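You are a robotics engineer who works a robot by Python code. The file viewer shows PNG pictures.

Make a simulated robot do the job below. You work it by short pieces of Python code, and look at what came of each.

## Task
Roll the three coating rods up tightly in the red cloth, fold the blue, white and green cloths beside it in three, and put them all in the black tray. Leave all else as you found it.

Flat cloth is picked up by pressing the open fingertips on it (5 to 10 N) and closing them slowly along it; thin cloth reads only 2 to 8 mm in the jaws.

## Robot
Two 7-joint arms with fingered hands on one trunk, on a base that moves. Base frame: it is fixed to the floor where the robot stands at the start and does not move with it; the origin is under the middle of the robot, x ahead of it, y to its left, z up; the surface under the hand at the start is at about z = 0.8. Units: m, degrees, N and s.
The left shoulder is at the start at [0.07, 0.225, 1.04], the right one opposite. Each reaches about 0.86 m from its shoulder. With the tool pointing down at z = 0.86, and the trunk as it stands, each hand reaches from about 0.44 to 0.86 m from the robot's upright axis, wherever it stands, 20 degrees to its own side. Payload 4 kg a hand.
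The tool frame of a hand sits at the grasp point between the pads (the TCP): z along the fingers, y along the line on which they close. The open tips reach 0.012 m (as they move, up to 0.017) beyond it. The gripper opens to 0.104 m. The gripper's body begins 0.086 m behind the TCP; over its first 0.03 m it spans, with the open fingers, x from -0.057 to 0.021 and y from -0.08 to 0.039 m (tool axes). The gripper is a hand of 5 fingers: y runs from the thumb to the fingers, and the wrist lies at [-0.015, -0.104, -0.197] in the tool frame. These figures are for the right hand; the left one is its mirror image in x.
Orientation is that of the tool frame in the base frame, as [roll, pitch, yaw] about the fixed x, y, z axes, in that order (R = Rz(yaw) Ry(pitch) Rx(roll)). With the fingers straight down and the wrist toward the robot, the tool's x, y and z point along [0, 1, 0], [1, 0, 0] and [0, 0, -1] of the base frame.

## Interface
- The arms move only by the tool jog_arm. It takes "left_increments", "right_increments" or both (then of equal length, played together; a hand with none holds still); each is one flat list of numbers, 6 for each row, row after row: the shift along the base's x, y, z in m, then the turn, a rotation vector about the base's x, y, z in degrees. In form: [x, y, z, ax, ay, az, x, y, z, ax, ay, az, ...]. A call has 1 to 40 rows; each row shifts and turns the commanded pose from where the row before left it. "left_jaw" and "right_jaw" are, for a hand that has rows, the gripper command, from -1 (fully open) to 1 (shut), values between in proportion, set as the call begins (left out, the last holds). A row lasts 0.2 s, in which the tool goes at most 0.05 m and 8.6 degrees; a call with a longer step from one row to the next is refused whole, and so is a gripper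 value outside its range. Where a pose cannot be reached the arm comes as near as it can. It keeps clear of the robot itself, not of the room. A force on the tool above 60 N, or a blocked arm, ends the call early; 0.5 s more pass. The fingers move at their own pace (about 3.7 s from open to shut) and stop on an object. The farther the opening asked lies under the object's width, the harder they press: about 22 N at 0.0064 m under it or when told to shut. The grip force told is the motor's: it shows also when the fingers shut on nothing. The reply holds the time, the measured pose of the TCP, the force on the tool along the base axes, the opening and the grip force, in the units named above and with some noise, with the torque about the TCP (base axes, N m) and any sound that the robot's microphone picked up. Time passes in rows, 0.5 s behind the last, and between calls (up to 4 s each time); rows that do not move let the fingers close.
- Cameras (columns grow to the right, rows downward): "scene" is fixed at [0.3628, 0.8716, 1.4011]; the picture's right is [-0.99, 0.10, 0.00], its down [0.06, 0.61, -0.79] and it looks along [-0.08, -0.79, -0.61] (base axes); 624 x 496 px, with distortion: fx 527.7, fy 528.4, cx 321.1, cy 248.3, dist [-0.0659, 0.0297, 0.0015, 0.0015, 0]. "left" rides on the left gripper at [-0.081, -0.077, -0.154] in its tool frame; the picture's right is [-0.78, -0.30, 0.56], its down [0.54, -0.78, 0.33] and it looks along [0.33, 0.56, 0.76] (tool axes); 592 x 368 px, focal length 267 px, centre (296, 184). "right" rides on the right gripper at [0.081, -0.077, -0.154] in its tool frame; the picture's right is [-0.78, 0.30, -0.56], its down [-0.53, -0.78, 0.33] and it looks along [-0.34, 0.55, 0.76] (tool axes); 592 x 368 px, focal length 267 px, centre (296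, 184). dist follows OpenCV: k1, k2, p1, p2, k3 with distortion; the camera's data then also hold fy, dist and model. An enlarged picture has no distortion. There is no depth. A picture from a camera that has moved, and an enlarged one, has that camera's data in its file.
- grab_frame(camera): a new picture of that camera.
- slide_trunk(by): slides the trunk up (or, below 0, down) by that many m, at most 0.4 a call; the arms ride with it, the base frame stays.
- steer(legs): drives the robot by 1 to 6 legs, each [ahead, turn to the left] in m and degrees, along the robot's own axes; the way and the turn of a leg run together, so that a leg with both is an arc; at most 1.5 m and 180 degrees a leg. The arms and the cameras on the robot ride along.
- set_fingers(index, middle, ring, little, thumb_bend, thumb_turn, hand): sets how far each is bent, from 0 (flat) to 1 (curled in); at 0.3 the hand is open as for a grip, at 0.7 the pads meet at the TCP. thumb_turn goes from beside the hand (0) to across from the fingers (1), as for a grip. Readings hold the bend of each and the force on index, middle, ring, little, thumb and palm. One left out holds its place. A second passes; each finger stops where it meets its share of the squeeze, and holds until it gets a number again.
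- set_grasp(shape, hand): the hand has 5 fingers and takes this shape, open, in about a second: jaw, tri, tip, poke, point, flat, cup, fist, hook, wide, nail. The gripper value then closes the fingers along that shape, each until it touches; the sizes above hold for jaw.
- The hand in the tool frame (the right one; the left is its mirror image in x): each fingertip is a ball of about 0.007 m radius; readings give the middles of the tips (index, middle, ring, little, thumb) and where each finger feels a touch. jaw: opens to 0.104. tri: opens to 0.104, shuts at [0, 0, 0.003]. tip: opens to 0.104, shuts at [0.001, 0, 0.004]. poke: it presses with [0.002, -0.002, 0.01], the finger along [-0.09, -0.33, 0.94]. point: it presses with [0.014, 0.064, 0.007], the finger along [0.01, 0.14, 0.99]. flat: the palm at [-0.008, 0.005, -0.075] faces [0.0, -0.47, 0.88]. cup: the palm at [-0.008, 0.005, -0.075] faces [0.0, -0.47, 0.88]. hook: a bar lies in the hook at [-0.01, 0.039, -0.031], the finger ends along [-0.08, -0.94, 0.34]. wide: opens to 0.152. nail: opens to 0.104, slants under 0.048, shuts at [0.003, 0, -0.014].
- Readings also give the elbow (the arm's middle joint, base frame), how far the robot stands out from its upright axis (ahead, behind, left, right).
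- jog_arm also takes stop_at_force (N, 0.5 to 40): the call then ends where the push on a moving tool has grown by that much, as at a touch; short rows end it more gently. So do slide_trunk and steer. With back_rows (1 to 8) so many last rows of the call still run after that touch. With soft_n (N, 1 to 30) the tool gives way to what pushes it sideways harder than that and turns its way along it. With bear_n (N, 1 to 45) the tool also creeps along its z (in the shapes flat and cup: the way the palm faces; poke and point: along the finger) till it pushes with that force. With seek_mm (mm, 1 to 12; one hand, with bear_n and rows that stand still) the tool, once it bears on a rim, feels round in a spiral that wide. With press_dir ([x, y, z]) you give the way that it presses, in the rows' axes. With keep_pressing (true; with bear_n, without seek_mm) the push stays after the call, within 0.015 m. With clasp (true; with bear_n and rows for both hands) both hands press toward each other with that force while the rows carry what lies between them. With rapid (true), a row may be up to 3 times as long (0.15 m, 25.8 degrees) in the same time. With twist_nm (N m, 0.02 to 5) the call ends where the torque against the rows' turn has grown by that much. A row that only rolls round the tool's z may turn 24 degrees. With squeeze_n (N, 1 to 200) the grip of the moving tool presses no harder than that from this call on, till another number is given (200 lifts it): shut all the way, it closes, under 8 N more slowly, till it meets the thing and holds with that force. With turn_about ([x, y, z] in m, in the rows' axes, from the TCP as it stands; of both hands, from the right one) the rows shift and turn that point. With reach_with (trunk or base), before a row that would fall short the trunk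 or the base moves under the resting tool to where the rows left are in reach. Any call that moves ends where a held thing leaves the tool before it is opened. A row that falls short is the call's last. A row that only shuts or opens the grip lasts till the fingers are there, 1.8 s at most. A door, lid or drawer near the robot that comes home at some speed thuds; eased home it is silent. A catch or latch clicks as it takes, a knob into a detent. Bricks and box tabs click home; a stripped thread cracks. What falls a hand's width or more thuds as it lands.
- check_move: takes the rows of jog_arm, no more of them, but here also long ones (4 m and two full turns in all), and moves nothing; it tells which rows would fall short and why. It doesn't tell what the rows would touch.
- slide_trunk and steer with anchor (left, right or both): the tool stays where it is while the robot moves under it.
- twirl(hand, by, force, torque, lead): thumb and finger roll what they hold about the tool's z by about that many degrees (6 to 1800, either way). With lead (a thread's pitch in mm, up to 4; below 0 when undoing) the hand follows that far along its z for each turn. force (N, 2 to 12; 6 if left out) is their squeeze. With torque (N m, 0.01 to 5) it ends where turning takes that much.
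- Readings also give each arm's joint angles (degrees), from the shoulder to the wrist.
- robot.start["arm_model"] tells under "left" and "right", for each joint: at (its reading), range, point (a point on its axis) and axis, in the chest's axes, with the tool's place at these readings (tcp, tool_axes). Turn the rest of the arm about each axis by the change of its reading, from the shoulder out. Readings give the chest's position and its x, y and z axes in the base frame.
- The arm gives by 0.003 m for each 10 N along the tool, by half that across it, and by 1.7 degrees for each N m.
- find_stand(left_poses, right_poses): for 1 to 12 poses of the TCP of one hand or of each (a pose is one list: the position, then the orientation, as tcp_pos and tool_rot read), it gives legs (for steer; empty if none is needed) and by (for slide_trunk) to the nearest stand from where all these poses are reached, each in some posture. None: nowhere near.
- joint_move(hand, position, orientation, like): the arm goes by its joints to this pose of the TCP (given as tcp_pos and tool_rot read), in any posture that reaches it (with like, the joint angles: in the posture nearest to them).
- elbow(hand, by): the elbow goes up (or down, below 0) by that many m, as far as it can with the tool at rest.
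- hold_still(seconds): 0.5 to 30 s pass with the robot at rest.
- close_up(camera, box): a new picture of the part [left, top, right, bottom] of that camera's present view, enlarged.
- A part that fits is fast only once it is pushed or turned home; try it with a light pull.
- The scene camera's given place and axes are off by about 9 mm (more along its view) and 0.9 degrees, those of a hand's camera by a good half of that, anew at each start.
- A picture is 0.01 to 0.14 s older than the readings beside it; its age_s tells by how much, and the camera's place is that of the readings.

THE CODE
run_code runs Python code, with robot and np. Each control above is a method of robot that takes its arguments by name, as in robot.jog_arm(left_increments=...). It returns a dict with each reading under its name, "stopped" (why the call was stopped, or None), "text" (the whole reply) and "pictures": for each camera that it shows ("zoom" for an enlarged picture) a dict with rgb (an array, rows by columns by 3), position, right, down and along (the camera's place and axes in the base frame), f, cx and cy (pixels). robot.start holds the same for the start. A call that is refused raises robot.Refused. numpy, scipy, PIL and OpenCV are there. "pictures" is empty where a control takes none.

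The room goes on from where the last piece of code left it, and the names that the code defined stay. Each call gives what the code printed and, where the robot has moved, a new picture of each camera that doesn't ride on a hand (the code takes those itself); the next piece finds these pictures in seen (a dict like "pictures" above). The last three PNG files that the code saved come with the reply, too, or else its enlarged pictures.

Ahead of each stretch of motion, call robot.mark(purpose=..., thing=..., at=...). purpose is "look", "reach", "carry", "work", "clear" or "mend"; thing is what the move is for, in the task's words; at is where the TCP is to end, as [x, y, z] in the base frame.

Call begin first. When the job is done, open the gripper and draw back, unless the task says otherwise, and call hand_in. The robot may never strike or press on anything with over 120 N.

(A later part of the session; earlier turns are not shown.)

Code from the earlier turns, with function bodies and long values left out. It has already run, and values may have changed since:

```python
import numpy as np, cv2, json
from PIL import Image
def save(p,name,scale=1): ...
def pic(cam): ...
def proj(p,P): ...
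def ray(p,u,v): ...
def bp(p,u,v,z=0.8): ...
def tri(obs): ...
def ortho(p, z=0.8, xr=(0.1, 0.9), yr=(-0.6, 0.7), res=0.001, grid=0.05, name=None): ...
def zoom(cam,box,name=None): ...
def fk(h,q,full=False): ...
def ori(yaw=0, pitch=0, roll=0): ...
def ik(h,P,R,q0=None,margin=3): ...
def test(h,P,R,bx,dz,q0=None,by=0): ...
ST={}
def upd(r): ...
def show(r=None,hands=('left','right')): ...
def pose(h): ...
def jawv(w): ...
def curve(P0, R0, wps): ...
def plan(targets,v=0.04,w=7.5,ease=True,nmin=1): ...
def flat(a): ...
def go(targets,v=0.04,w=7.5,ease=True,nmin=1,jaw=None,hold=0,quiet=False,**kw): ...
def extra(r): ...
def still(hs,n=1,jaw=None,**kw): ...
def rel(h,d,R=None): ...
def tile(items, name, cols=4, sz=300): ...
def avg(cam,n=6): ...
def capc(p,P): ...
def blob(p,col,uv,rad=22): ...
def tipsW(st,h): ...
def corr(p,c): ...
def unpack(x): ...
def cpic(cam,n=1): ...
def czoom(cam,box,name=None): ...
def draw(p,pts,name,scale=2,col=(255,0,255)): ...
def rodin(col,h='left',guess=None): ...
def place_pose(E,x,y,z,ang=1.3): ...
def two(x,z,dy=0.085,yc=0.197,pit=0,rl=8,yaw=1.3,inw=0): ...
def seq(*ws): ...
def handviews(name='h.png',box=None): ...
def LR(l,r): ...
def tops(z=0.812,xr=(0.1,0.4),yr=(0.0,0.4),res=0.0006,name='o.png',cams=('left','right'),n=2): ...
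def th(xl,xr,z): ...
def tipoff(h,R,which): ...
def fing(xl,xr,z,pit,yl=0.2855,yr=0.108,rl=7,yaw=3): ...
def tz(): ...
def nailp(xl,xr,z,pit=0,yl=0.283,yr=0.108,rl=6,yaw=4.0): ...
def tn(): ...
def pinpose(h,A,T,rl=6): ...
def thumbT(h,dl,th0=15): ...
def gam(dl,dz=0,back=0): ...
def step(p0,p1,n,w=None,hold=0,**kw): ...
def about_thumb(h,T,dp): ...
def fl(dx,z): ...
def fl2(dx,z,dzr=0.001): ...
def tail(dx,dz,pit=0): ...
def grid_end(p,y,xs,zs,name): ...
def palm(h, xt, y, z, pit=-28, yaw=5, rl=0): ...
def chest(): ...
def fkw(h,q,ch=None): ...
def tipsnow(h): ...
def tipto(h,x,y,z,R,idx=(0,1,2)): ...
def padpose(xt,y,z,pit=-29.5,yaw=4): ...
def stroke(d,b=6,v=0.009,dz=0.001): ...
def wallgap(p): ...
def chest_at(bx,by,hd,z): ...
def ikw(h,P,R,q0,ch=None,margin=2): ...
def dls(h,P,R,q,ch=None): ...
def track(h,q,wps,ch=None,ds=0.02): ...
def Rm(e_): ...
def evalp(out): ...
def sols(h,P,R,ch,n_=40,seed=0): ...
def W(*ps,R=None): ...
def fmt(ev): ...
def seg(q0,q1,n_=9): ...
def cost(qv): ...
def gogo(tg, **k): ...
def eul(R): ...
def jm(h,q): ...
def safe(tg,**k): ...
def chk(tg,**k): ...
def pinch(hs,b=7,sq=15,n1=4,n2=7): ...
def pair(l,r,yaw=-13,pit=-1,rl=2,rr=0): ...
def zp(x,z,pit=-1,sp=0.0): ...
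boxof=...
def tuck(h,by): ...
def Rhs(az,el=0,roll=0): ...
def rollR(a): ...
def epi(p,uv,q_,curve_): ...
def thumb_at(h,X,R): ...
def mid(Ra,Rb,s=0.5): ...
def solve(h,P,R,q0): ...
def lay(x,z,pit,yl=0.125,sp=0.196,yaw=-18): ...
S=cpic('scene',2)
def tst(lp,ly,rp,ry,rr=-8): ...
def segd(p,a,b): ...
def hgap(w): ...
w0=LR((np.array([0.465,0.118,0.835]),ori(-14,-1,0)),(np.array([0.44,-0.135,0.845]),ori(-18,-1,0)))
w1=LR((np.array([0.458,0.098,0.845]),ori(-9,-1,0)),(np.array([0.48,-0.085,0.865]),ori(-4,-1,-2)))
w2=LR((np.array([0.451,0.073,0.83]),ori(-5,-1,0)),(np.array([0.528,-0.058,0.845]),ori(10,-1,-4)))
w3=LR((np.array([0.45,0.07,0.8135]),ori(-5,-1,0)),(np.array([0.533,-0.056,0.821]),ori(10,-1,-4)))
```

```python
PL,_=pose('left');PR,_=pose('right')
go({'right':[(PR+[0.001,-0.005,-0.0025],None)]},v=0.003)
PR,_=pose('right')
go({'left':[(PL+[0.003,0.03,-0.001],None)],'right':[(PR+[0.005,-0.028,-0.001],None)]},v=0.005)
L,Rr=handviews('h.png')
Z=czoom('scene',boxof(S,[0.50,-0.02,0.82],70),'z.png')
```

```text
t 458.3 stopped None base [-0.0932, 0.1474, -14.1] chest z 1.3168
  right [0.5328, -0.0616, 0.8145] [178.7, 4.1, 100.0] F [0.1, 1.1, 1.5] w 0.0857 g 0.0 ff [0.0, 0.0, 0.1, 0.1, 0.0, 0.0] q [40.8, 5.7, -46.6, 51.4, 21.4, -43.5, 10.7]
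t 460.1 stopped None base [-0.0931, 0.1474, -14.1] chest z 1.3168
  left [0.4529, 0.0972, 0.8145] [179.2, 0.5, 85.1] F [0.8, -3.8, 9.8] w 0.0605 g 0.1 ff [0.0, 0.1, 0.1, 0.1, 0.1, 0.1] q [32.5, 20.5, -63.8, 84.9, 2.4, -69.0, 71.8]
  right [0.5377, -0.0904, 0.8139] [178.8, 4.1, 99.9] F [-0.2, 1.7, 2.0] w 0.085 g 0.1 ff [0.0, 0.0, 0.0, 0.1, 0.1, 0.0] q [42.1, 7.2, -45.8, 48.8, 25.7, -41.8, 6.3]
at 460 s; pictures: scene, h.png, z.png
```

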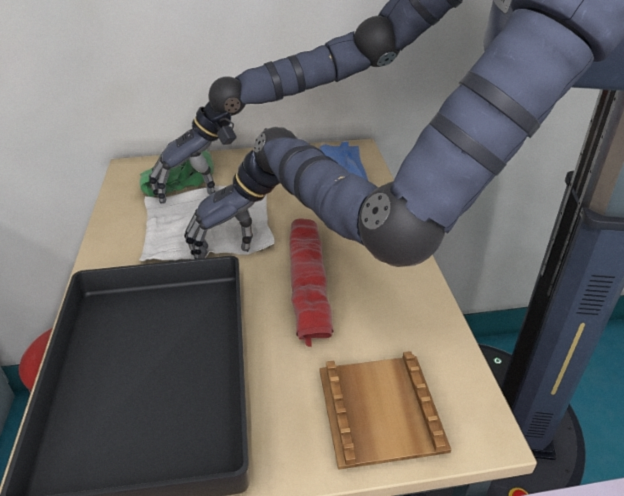

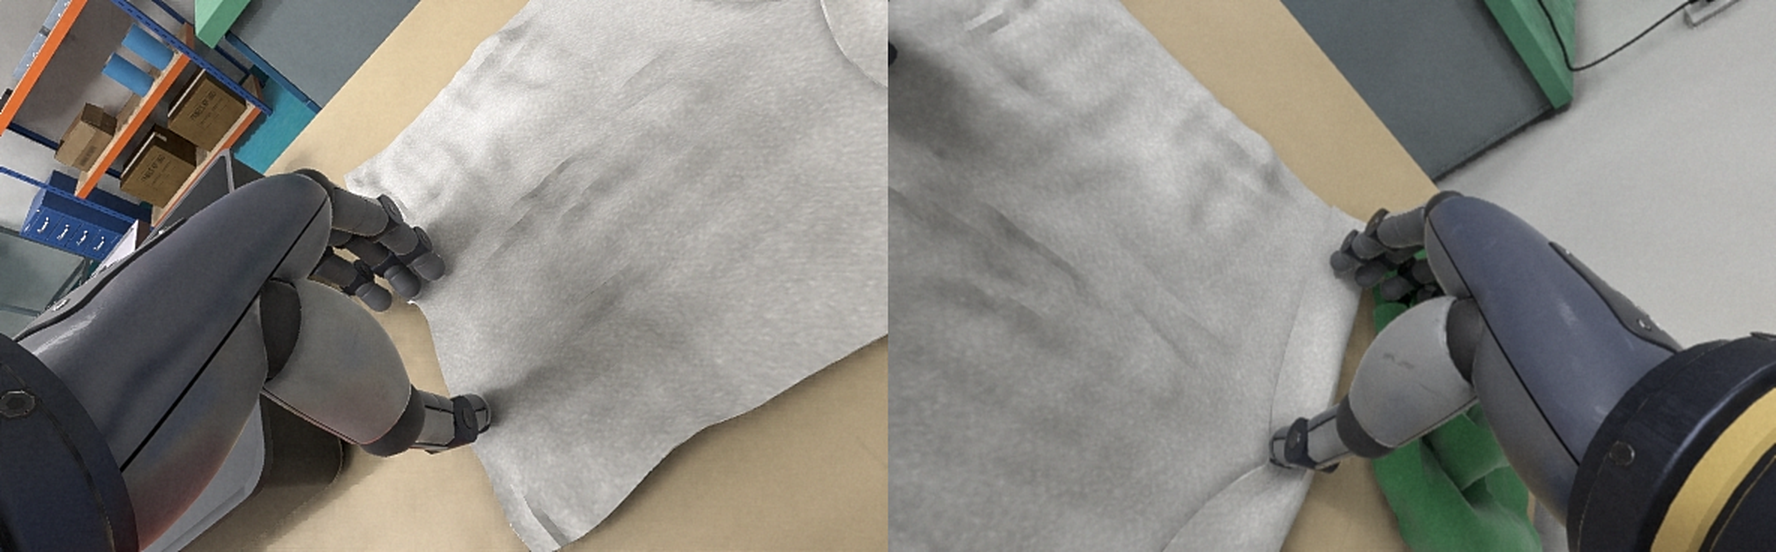

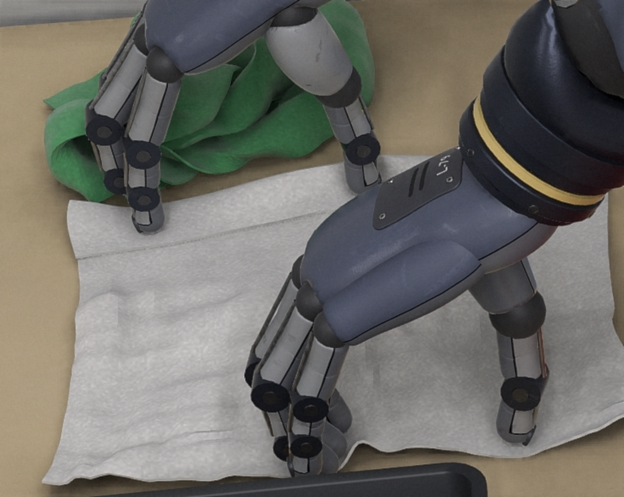

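```python
PL,_=pose('left');PR,_=pose('right')
go({'right':[(PR+[0.0,0.0,-0.0015],ori(10,0.3,-4))]},v=0.003)
PR,_=pose('right')
go({'left':[(PL+[0.003,0.026,-0.001],None)],'right':[(PR+[0.003,-0.022,-0.0005],None)]},v=0.005)
L,Rr=handviews('h.png')
Z=czoom('scene',boxof(S,[0.50,-0.02,0.82],70),'z.png')
```

```text
t 460.9 stopped None base [-0.0932, 0.1474, -14.1] chest z 1.3168
  right [0.5382, -0.0899, 0.8137] [-180.0, 3.7, 100.0] F [-1.3, 0.5, 2.9] w 0.0851 g 0.0 ff [0.1, 0.1, 0.1, 0.0, 0.1, 0.1] q [43.0, 6.6, -45.7, 47.2, 27.0, -42.6, 5.2]
t 462.8 stopped None base [-0.0932, 0.1474, -14.1] chest z 1.3168
  left [0.4553, 0.1232, 0.8137] [179.3, 0.4, 85.2] F [0.6, -2.9, 7.1] w 0.0583 g 0.0 ff [0.0, 0.1, 0.0, 0.0, 0.0, 0.0] q [31.3, 24.2, -62.8, 87.4, 3.4, -67.8, 71.1]
  right [0.5411, -0.1099, 0.8132] [179.9, 3.6, 100.2] F [0.4, 3.6, 2.3] w 0.0844 g 0.0 ff [0.1, 0.1, 0.0, 0.0, 0.1, 0.0] q [43.9, 7.7, -45.0, 45.2, 30.3, -41.2, 1.3]
at 463 s; pictures: scene, h.png, z.png
```

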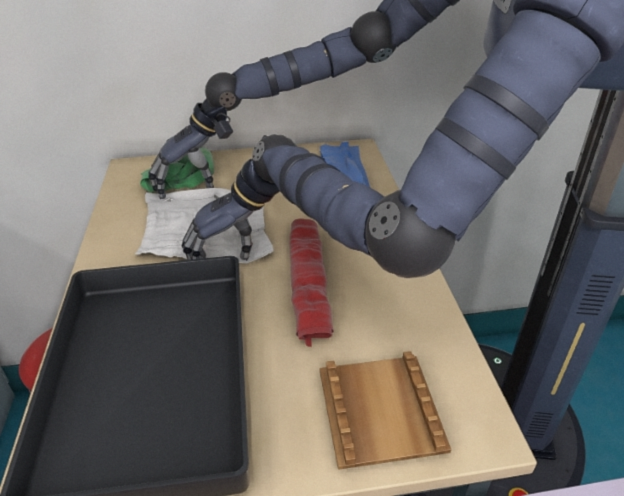

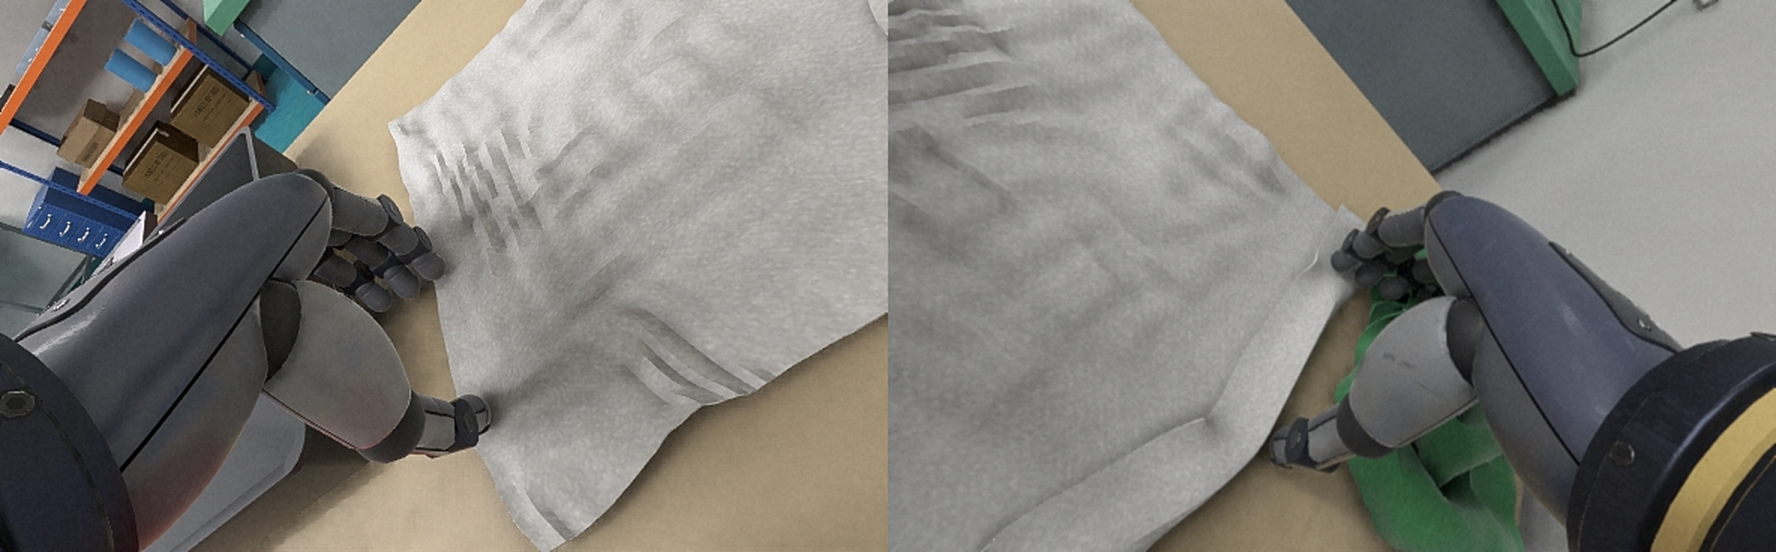

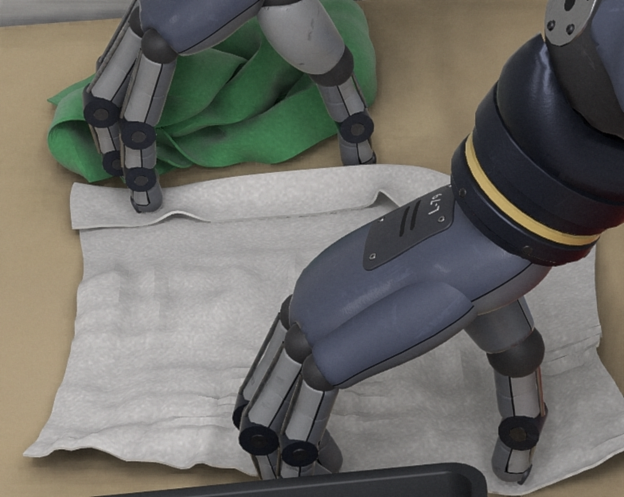

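```python
Zr=czoom('right',[170,90,370,250],'zr.png')
Zs=czoom('scene',boxof(S,[0.52,-0.09,0.81],45),'zs.png')
a=ortho(Z,0.805,(0.30,0.72),(-0.22,0.2),0.0007)
c=ortho(Rr,0.805,(0.30,0.72),(-0.22,0.2),0.0007)
Image.fromarray(np.hstack([a,c])).save('o1.png');print(tipsW(ST,'right').round(3),tipsW(ST,'left').round(3))
```

```text
[[ 0.588 -0.095  0.808]
 [ 0.592 -0.112  0.81 ]
 [ 0.595 -0.128  0.815]
 [ 0.597 -0.143  0.832]
 [ 0.492 -0.12   0.811]] [[0.492 0.114 0.81 ]
 [0.493 0.132 0.81 ]
 [0.495 0.148 0.813]
 [0.499 0.162 0.826]
 [0.417 0.126 0.812]]
at 463 s; pictures: zr.png, zs.png, o1.png
```

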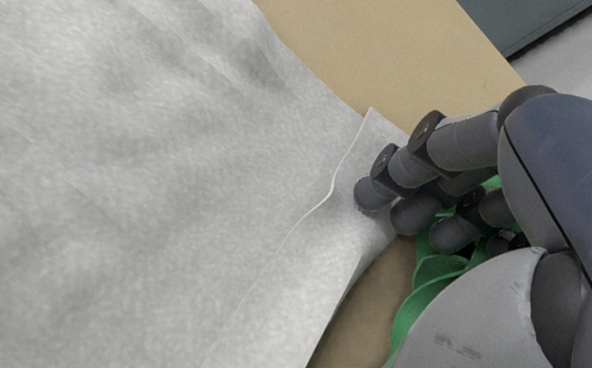

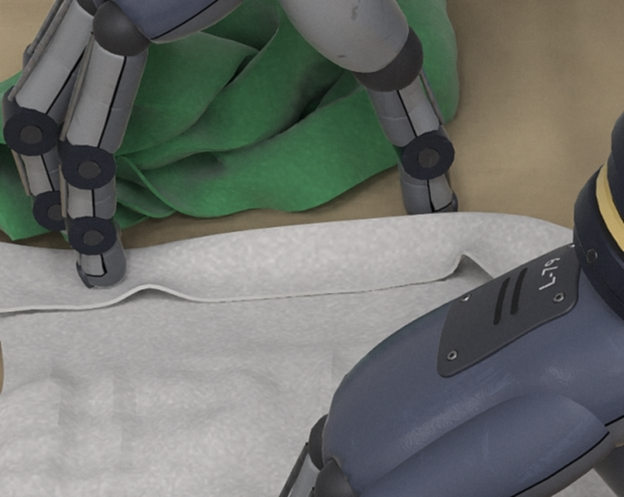

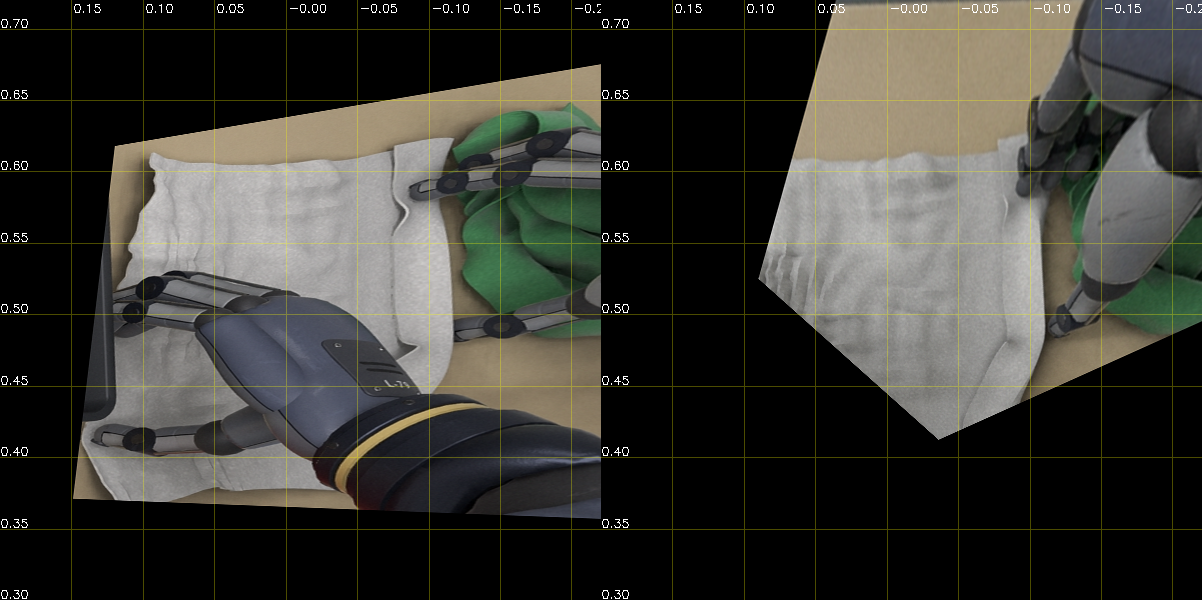

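```python
def tipoff(h,i):
    P,R=pose(h);return R.T@(tipsW(ST,h)[i]-P)
oT=tipoff('right',4);print(oT,tipoff('right',0))
def TH(X,R): return (np.array(X,float)-R@oT,R)
Rt=ori(5,-16,0)
ws=[TH((0.49,-0.12,0.835),ori(9,-6,-3)),TH((0.483,-0.085,0.845),ori(7,-12,-1)),TH((0.478,-0.052,0.832),Rt),TH((0.478,-0.05,0.817),Rt)]
for w in ws: print(w[0].round(3),hgap(LR(pose('left'),w)))
if safe({'right':ws},v=0.02):
    gogo({'right':ws},v=0.016)
    print(tipsW(ST,'right').round(3),ST['right_elbow'])
    L,Rr=handviews('h.png')
    Zr=czoom('right',[170,190,390,366],'zr.png')
    Zs=czoom('scene',boxof(S,[0.51,-0.08,0.81],55),'zs.png')
```

```text
[-0.0009 -0.0498  0.0022] [0.0063 0.049  0.0045]
[ 0.538 -0.111  0.842] [0.078 0.141 0.132]
[ 0.531 -0.078  0.857] [0.045 0.108 0.101]
[ 0.525 -0.047  0.848] [0.01  0.07  0.065]
[ 0.525 -0.045  0.833] [0.009 0.066 0.061]
right er 0.000 mg 31 j2 wall 0.062 ez 1.04 ey -0.20..-0.16 [ 29.   8. -40.  66.   6. -34.  23.]
every row is in reach
t 465.2 stopped None base [-0.0932, 0.1474, -14.1] chest z 1.317
  right [0.525, -0.0472, 0.8309] [164.5, 0.2, 94.6] F [0.1, -0.4, 2.0] w 0.085 g 0.0 ff [0.1, 0.1, 0.1, 0.1, 0.0, 0.0] q [29.4, 8.1, -40.5, 65.7, 5.4, -34.7, 23.9]
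[[ 0.574 -0.037  0.84 ]
 [ 0.575 -0.054  0.84 ]
 [ 0.575 -0.071  0.845]
 [ 0.571 -0.087  0.859]
 [ 0.478 -0.052  0.815]] [0.079, -0.162, 1.038]
at 465 s; pictures: scene, h.png, zr.png, zs.png
```

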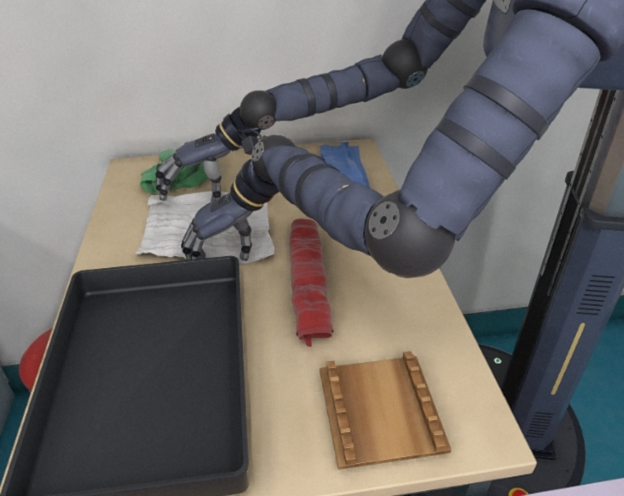

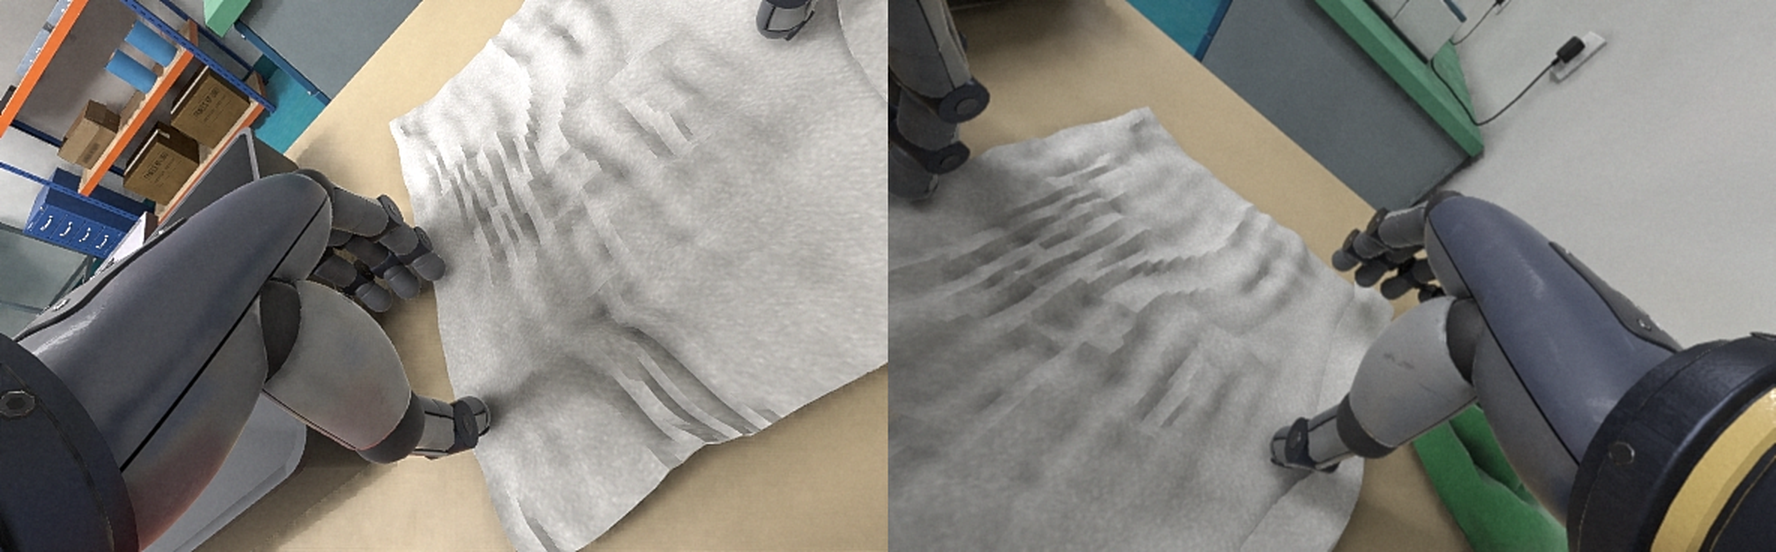

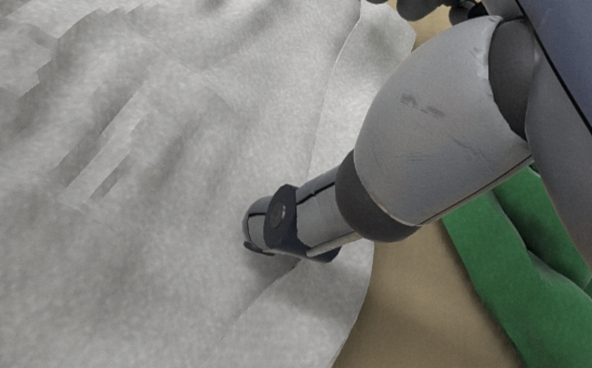

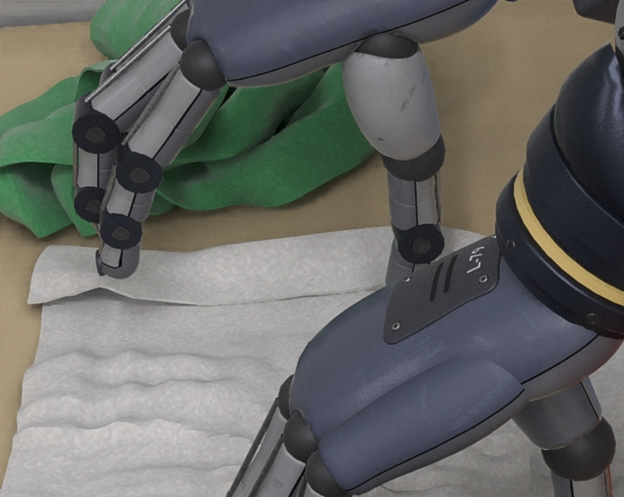

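```python
ws=[TH((0.479,-0.054,0.8125),Rt),TH((0.479,-0.092,0.8125),Rt)]
gogo({'right':ws},v=0.006)
print(tipsW(ST,'right')[4].round(4))
L,Rr=handviews('h.png')
Zr=czoom('right',[170,190,390,366],'zr.png')
Zs=czoom('scene',boxof(S,[0.51,-0.08,0.81],55),'zs.png')
```

```text
t 467.3 stopped None base [-0.0932, 0.1474, -14.1] chest z 1.317
  right [0.526, -0.0864, 0.8282] [163.9, 0.3, 95.2] F [-1.0, 1.9, 0.3] w 0.085 g 0.1 ff [0.0, 0.0, 0.1, 0.0, 0.0, 0.0] q [30.6, 12.7, -41.4, 64.7, 12.3, -31.2, 20.3]
[ 0.479  -0.0917  0.8123]
at 467 s; pictures: scene, h.png, zr.png, zs.png
```

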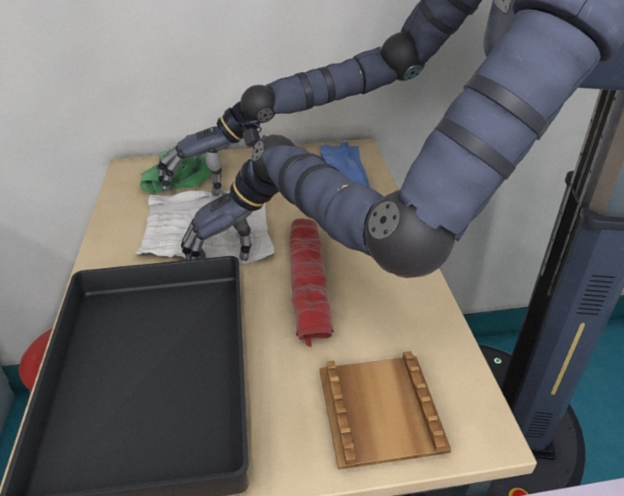

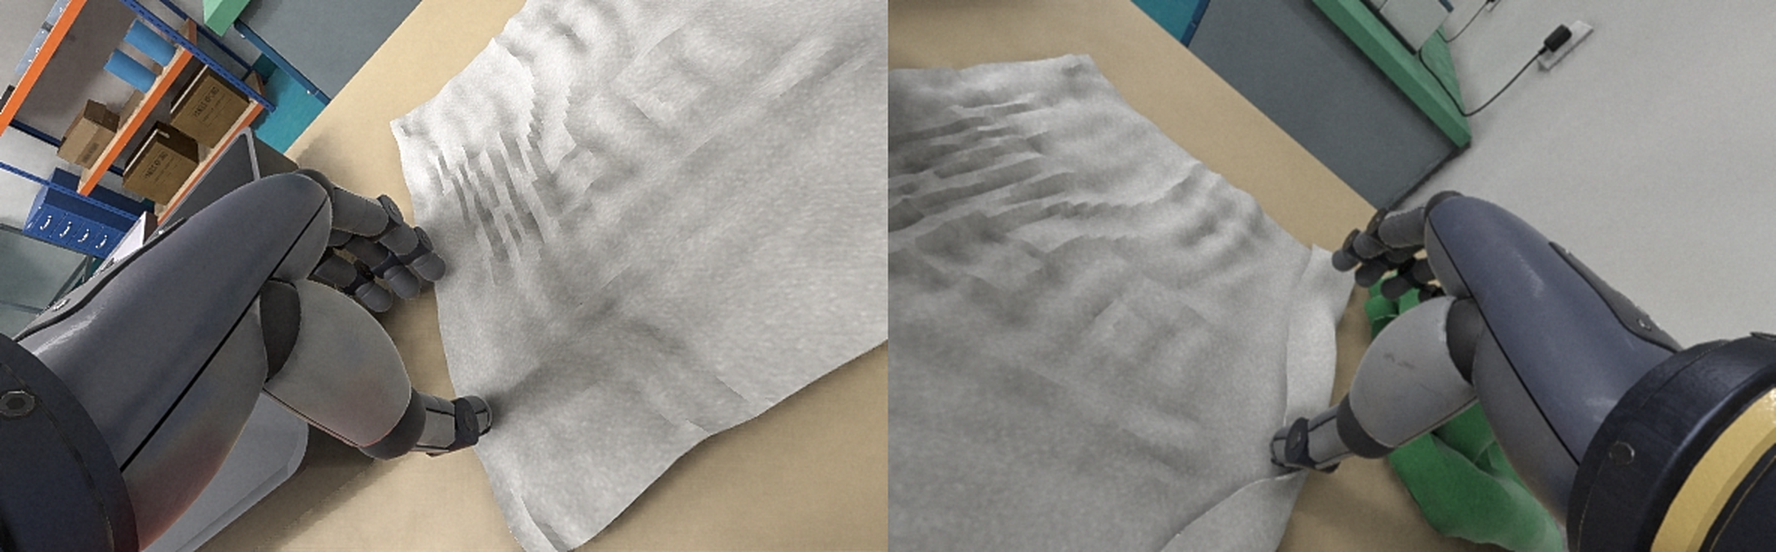

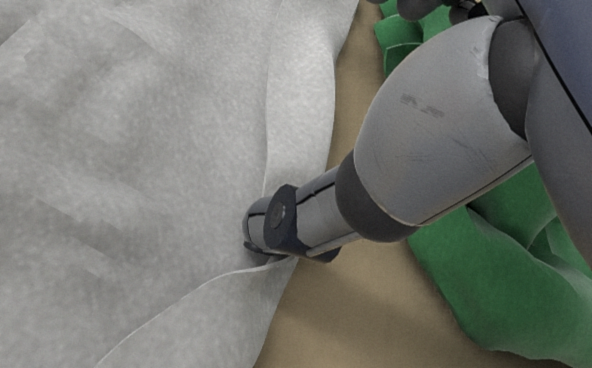

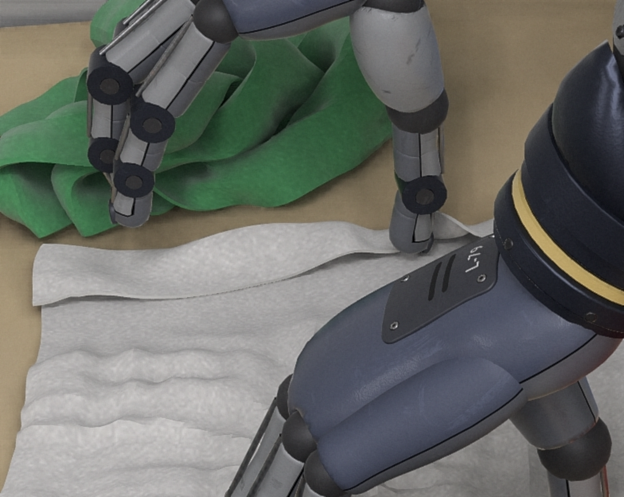

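```python
ws=[TH((0.479,-0.114,0.8128),Rt)]
gogo({'right':ws},v=0.006)
print(tipsW(ST,'right')[4].round(4))
L,Rr=handviews('h.png')
Zr=czoom('right',[170,190,390,366],'zr.png')
Zs=czoom('scene',boxof(S,[0.51,-0.08,0.81],55),'zs.png')
```

```text
t 468.7 stopped None base [-0.0932, 0.1474, -14.1] chest z 1.317
  right [0.5257, -0.1094, 0.8285] [163.8, -0.2, 95.2] F [-1.2, 1.6, 0.8] w 0.085 g 0.1 ff [0.0, 0.1, 0.2, 0.0, 0.0, 0.0] q [31.5, 15.4, -42.1, 64.2, 17.2, -29.6, 18.1]
[ 0.4788 -0.1145  0.8125]
at 469 s; pictures: scene, h.png, zr.png, zs.png
```

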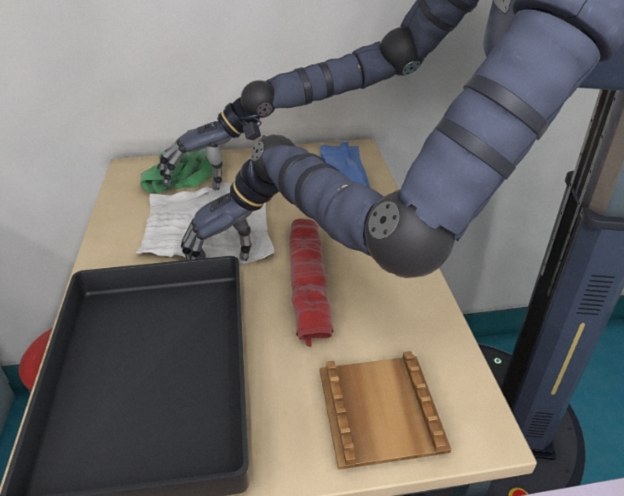

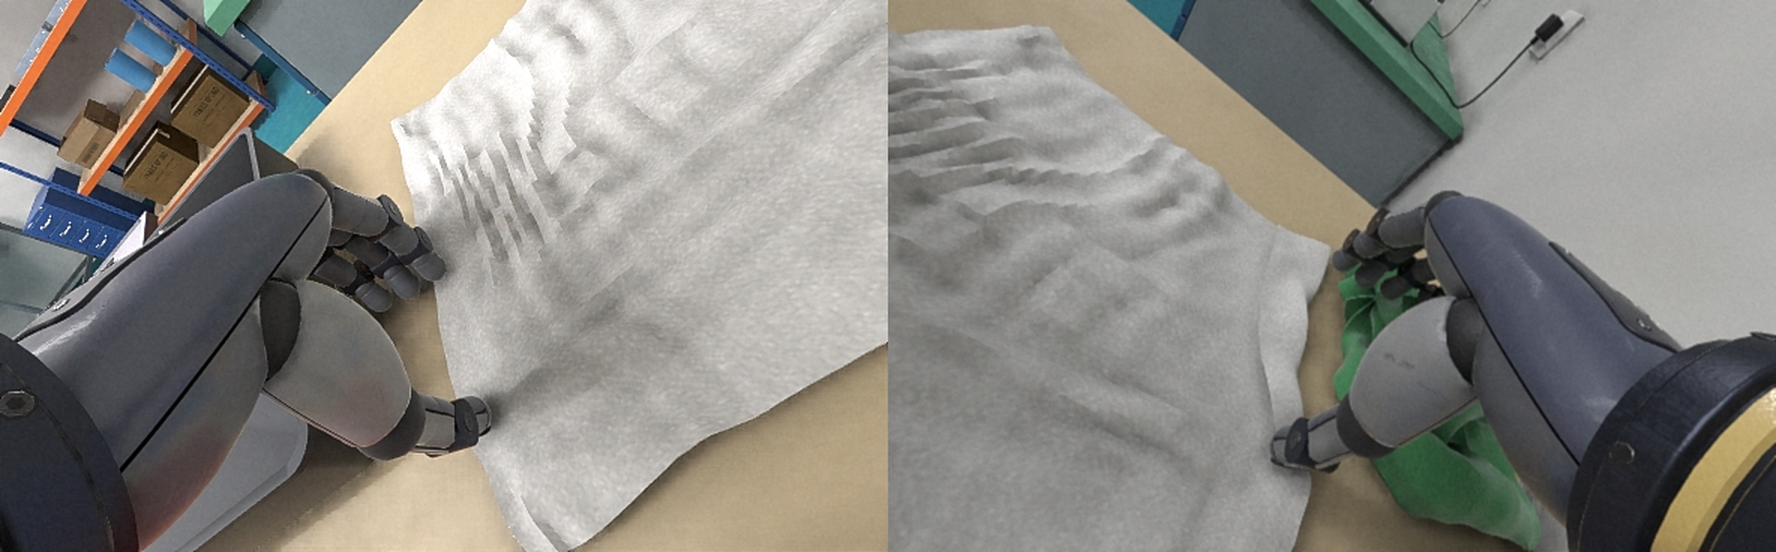

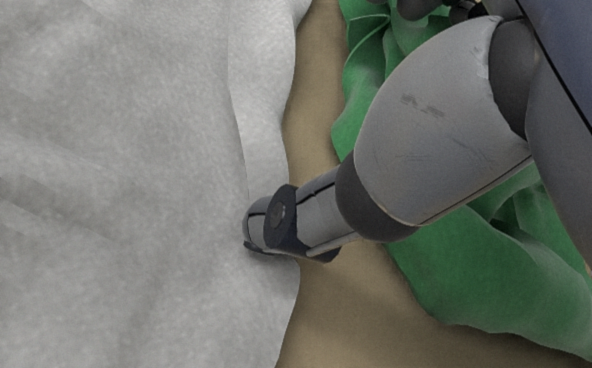

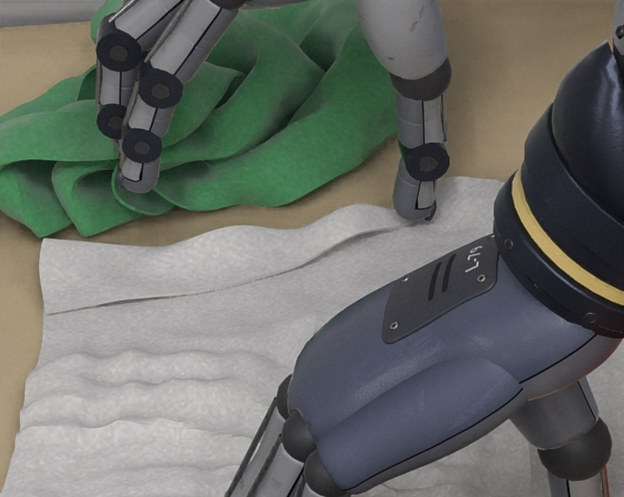

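```python
ws=[TH((0.474,-0.11,0.82),Rt),TH((0.466,-0.097,0.82),Rt),TH((0.466,-0.088,0.8145),Rt)]
gogo({'right':ws},v=0.008)
print(tipsW(ST,'right')[4].round(4))
L,Rr=handviews('h.png')
Zs=czoom('scene',boxof(S,[0.51,-0.08,0.81],55),'zs.png')
a=ortho(Zs,0.808,(0.36,0.66),(-0.18,0.02),0.0005)
c=ortho(Rr,0.808,(0.36,0.66),(-0.18,0.02),0.0005)
Image.fromarray(np.hstack([a,c])).save('o1.png')
```

```text
t 470.8 stopped None base [-0.0932, 0.1474, -14.1] chest z 1.317
  right [0.5129, -0.0825, 0.8301] [164.3, -0.3, 94.7] F [-1.4, -1.5, 0.6] w 0.085 g 0.0 ff [0.0, 0.1, 0.0, 0.1, 0.1, 0.0] q [28.2, 13.4, -40.4, 68.9, 10.7, -33.5, 21.7]
[ 0.4658 -0.0872  0.8145]
at 471 s; pictures: scene, h.png, zs.png, o1.png
```

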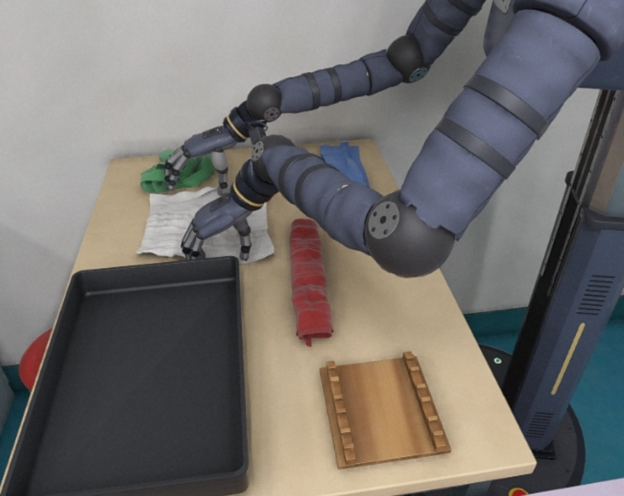

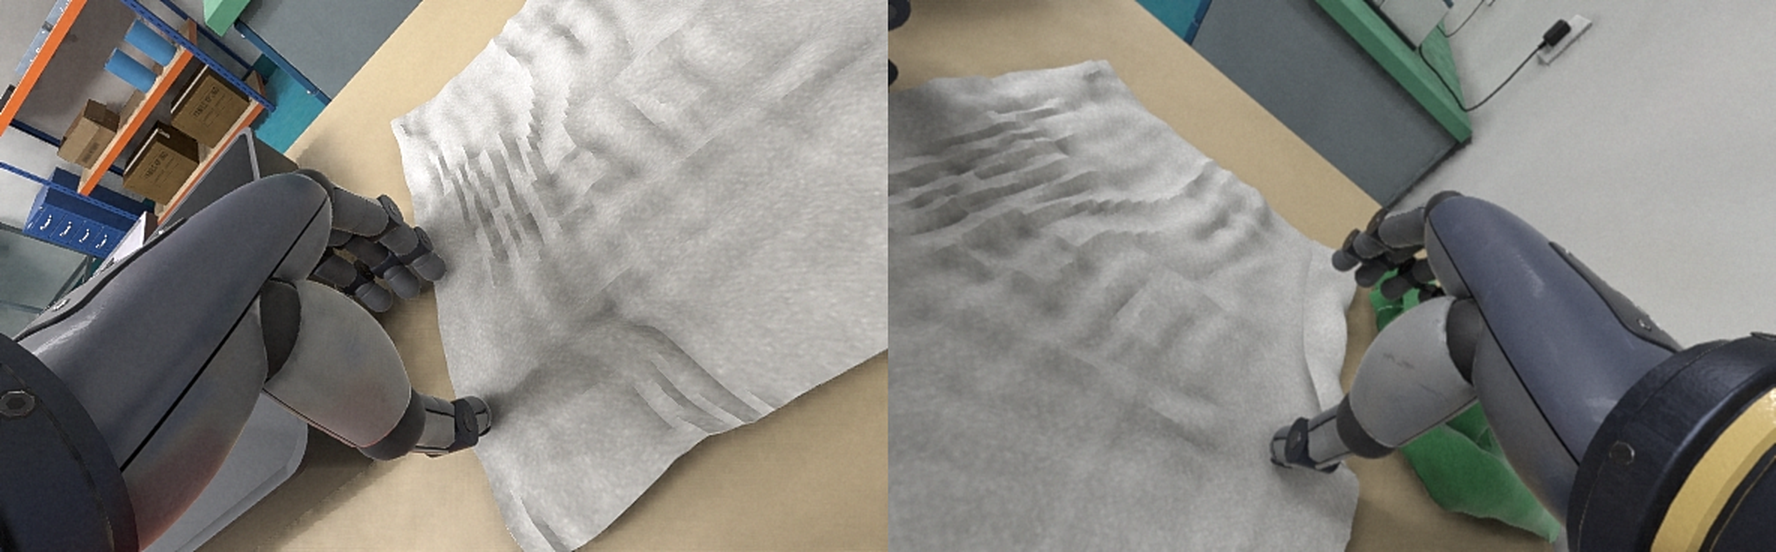

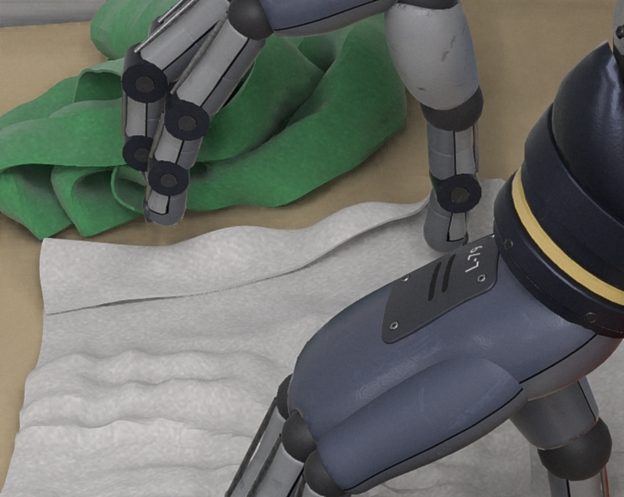

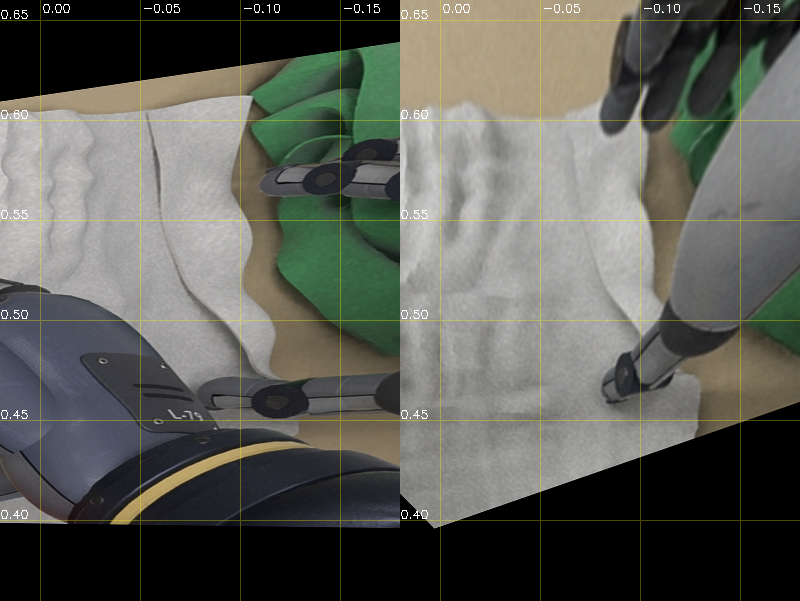

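```python
R2=ori(0,-22,0);R3=ori(0,-30,0)
ws=[TH((0.49,-0.094,0.8135),ori(3,-19,0)),TH((0.525,-0.101,0.8135),R2),TH((0.56,-0.104,0.8135),ori(0,-27,0)),TH((0.595,-0.108,0.8135),R3)]
if safe({'right':ws},v=0.008):
    gogo({'right':ws[:3]},v=0.008)
    print(tipsW(ST,'right').round(3))
    L,Rr=handviews('h.png')
    Zs=czoom('scene',boxof(S,[0.53,-0.08,0.81],55),'zs.png')
```

```text
right er 0.000 mg 8 j4 wall 0.075 ez 1.04 ey -0.18..-0.11 [ 51.  -7. -18.  10. -11.   6.  21.]
every row is in reach
t 473.8 stopped None base [-0.0932, 0.1474, -14.1] chest z 1.317
  right [0.6042, -0.1032, 0.839] [152.8, 0.4, 90.1] F [-1.8, 0.9, 1.0] w 0.085 g 0.0 ff [0.0, 0.0, 0.0, 0.0, 0.0, 0.0] q [37.9, 1.5, -31.1, 40.5, -3.9, -11.5, 25.7]
[[ 0.651 -0.096  0.858]
 [ 0.65  -0.114  0.858]
 [ 0.649 -0.131  0.862]
 [ 0.641 -0.146  0.876]
 [ 0.561 -0.104  0.814]]
at 474 s; pictures: scene, h.png, zs.png
```

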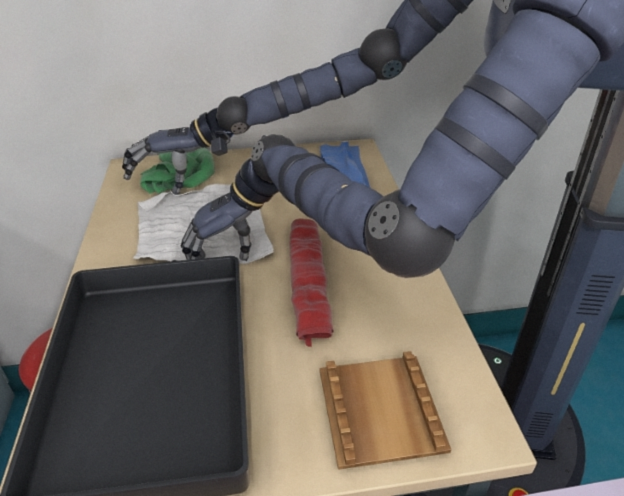

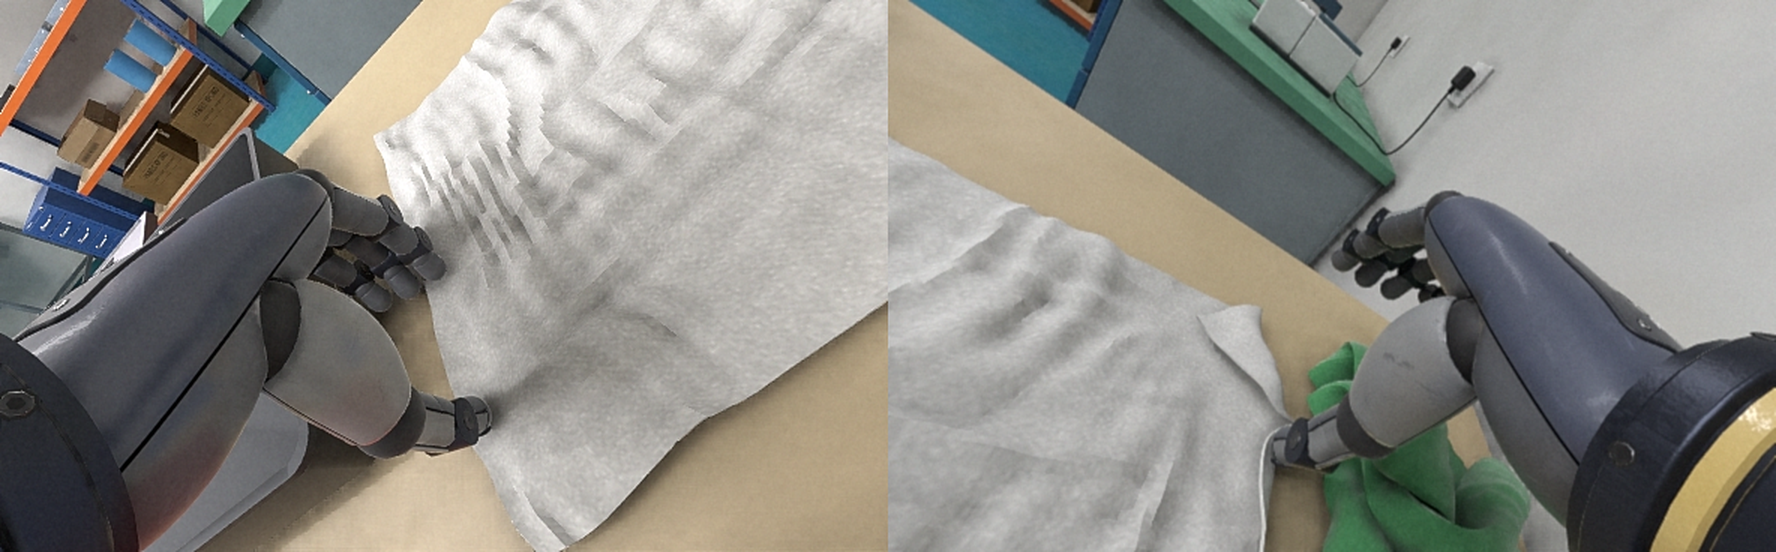

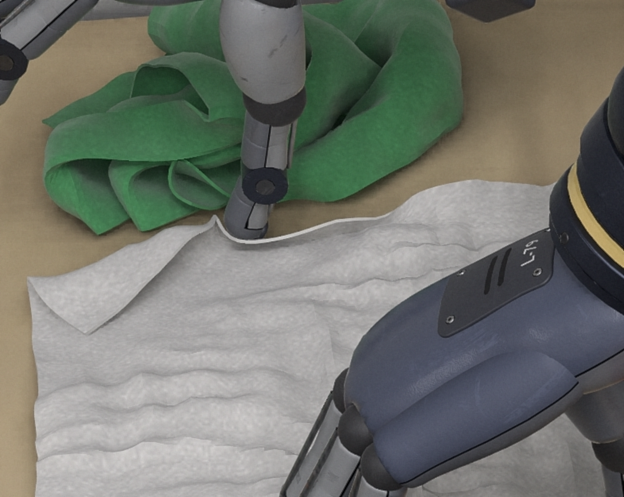

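```python
R2=ori(0,-27,0)
ws=[TH((0.56,-0.111,0.828),R2),TH((0.562,-0.10,0.848),R2),TH((0.572,-0.055,0.845),R2),TH((0.578,-0.04,0.826),R2)]
for w in ws: print(hgap(LR(pose('left'),w)))
if safe({'right':ws},v=0.015):
    gogo({'right':ws},v=0.015)
    print(tipsW(ST,'right').round(3))
    L,Rr=handviews('h.png')
    Zs=czoom('scene',boxof(S,[0.54,-0.07,0.81],55),'zs.png')
    a=ortho(Zs,0.808,(0.40,0.70),(-0.18,0.02),0.0005)
    c=ortho(Rr,0.808,(0.40,0.70),(-0.18,0.02),0.0005)
    Image.fromarray(np.hstack([a,c])).save('o1.png')
```

```text
[0.092 0.12  0.117]
[0.086 0.113 0.114]
[0.076 0.076 0.074]
[0.081 0.061 0.052]
right er 0.000 mg 15 j2 wall 0.106 ez 1.06 ey -0.15..-0.09 [ 40.  -8. -23.  35. -20. -13.  32.]
every row is in reach
t 476.3 stopped None base [-0.0932, 0.1474, -14.1] chest z 1.3168
  right [0.6205, -0.039, 0.8507] [153.2, -0.2, 90.1] F [-1.2, 0.0, 2.2] w 0.085 g 0.0 ff [0.1, 0.1, 0.0, 0.0, 0.1, 0.0] q [40.8, -5.8, -31.8, 35.6, -20.8, -14.0, 41.3]
[[ 0.667 -0.032  0.87 ]
 [ 0.667 -0.05   0.87 ]
 [ 0.665 -0.067  0.873]
 [ 0.657 -0.082  0.887]
 [ 0.577 -0.04   0.826]]
at 476 s; pictures: scene, h.png, zs.png, o1.png
```

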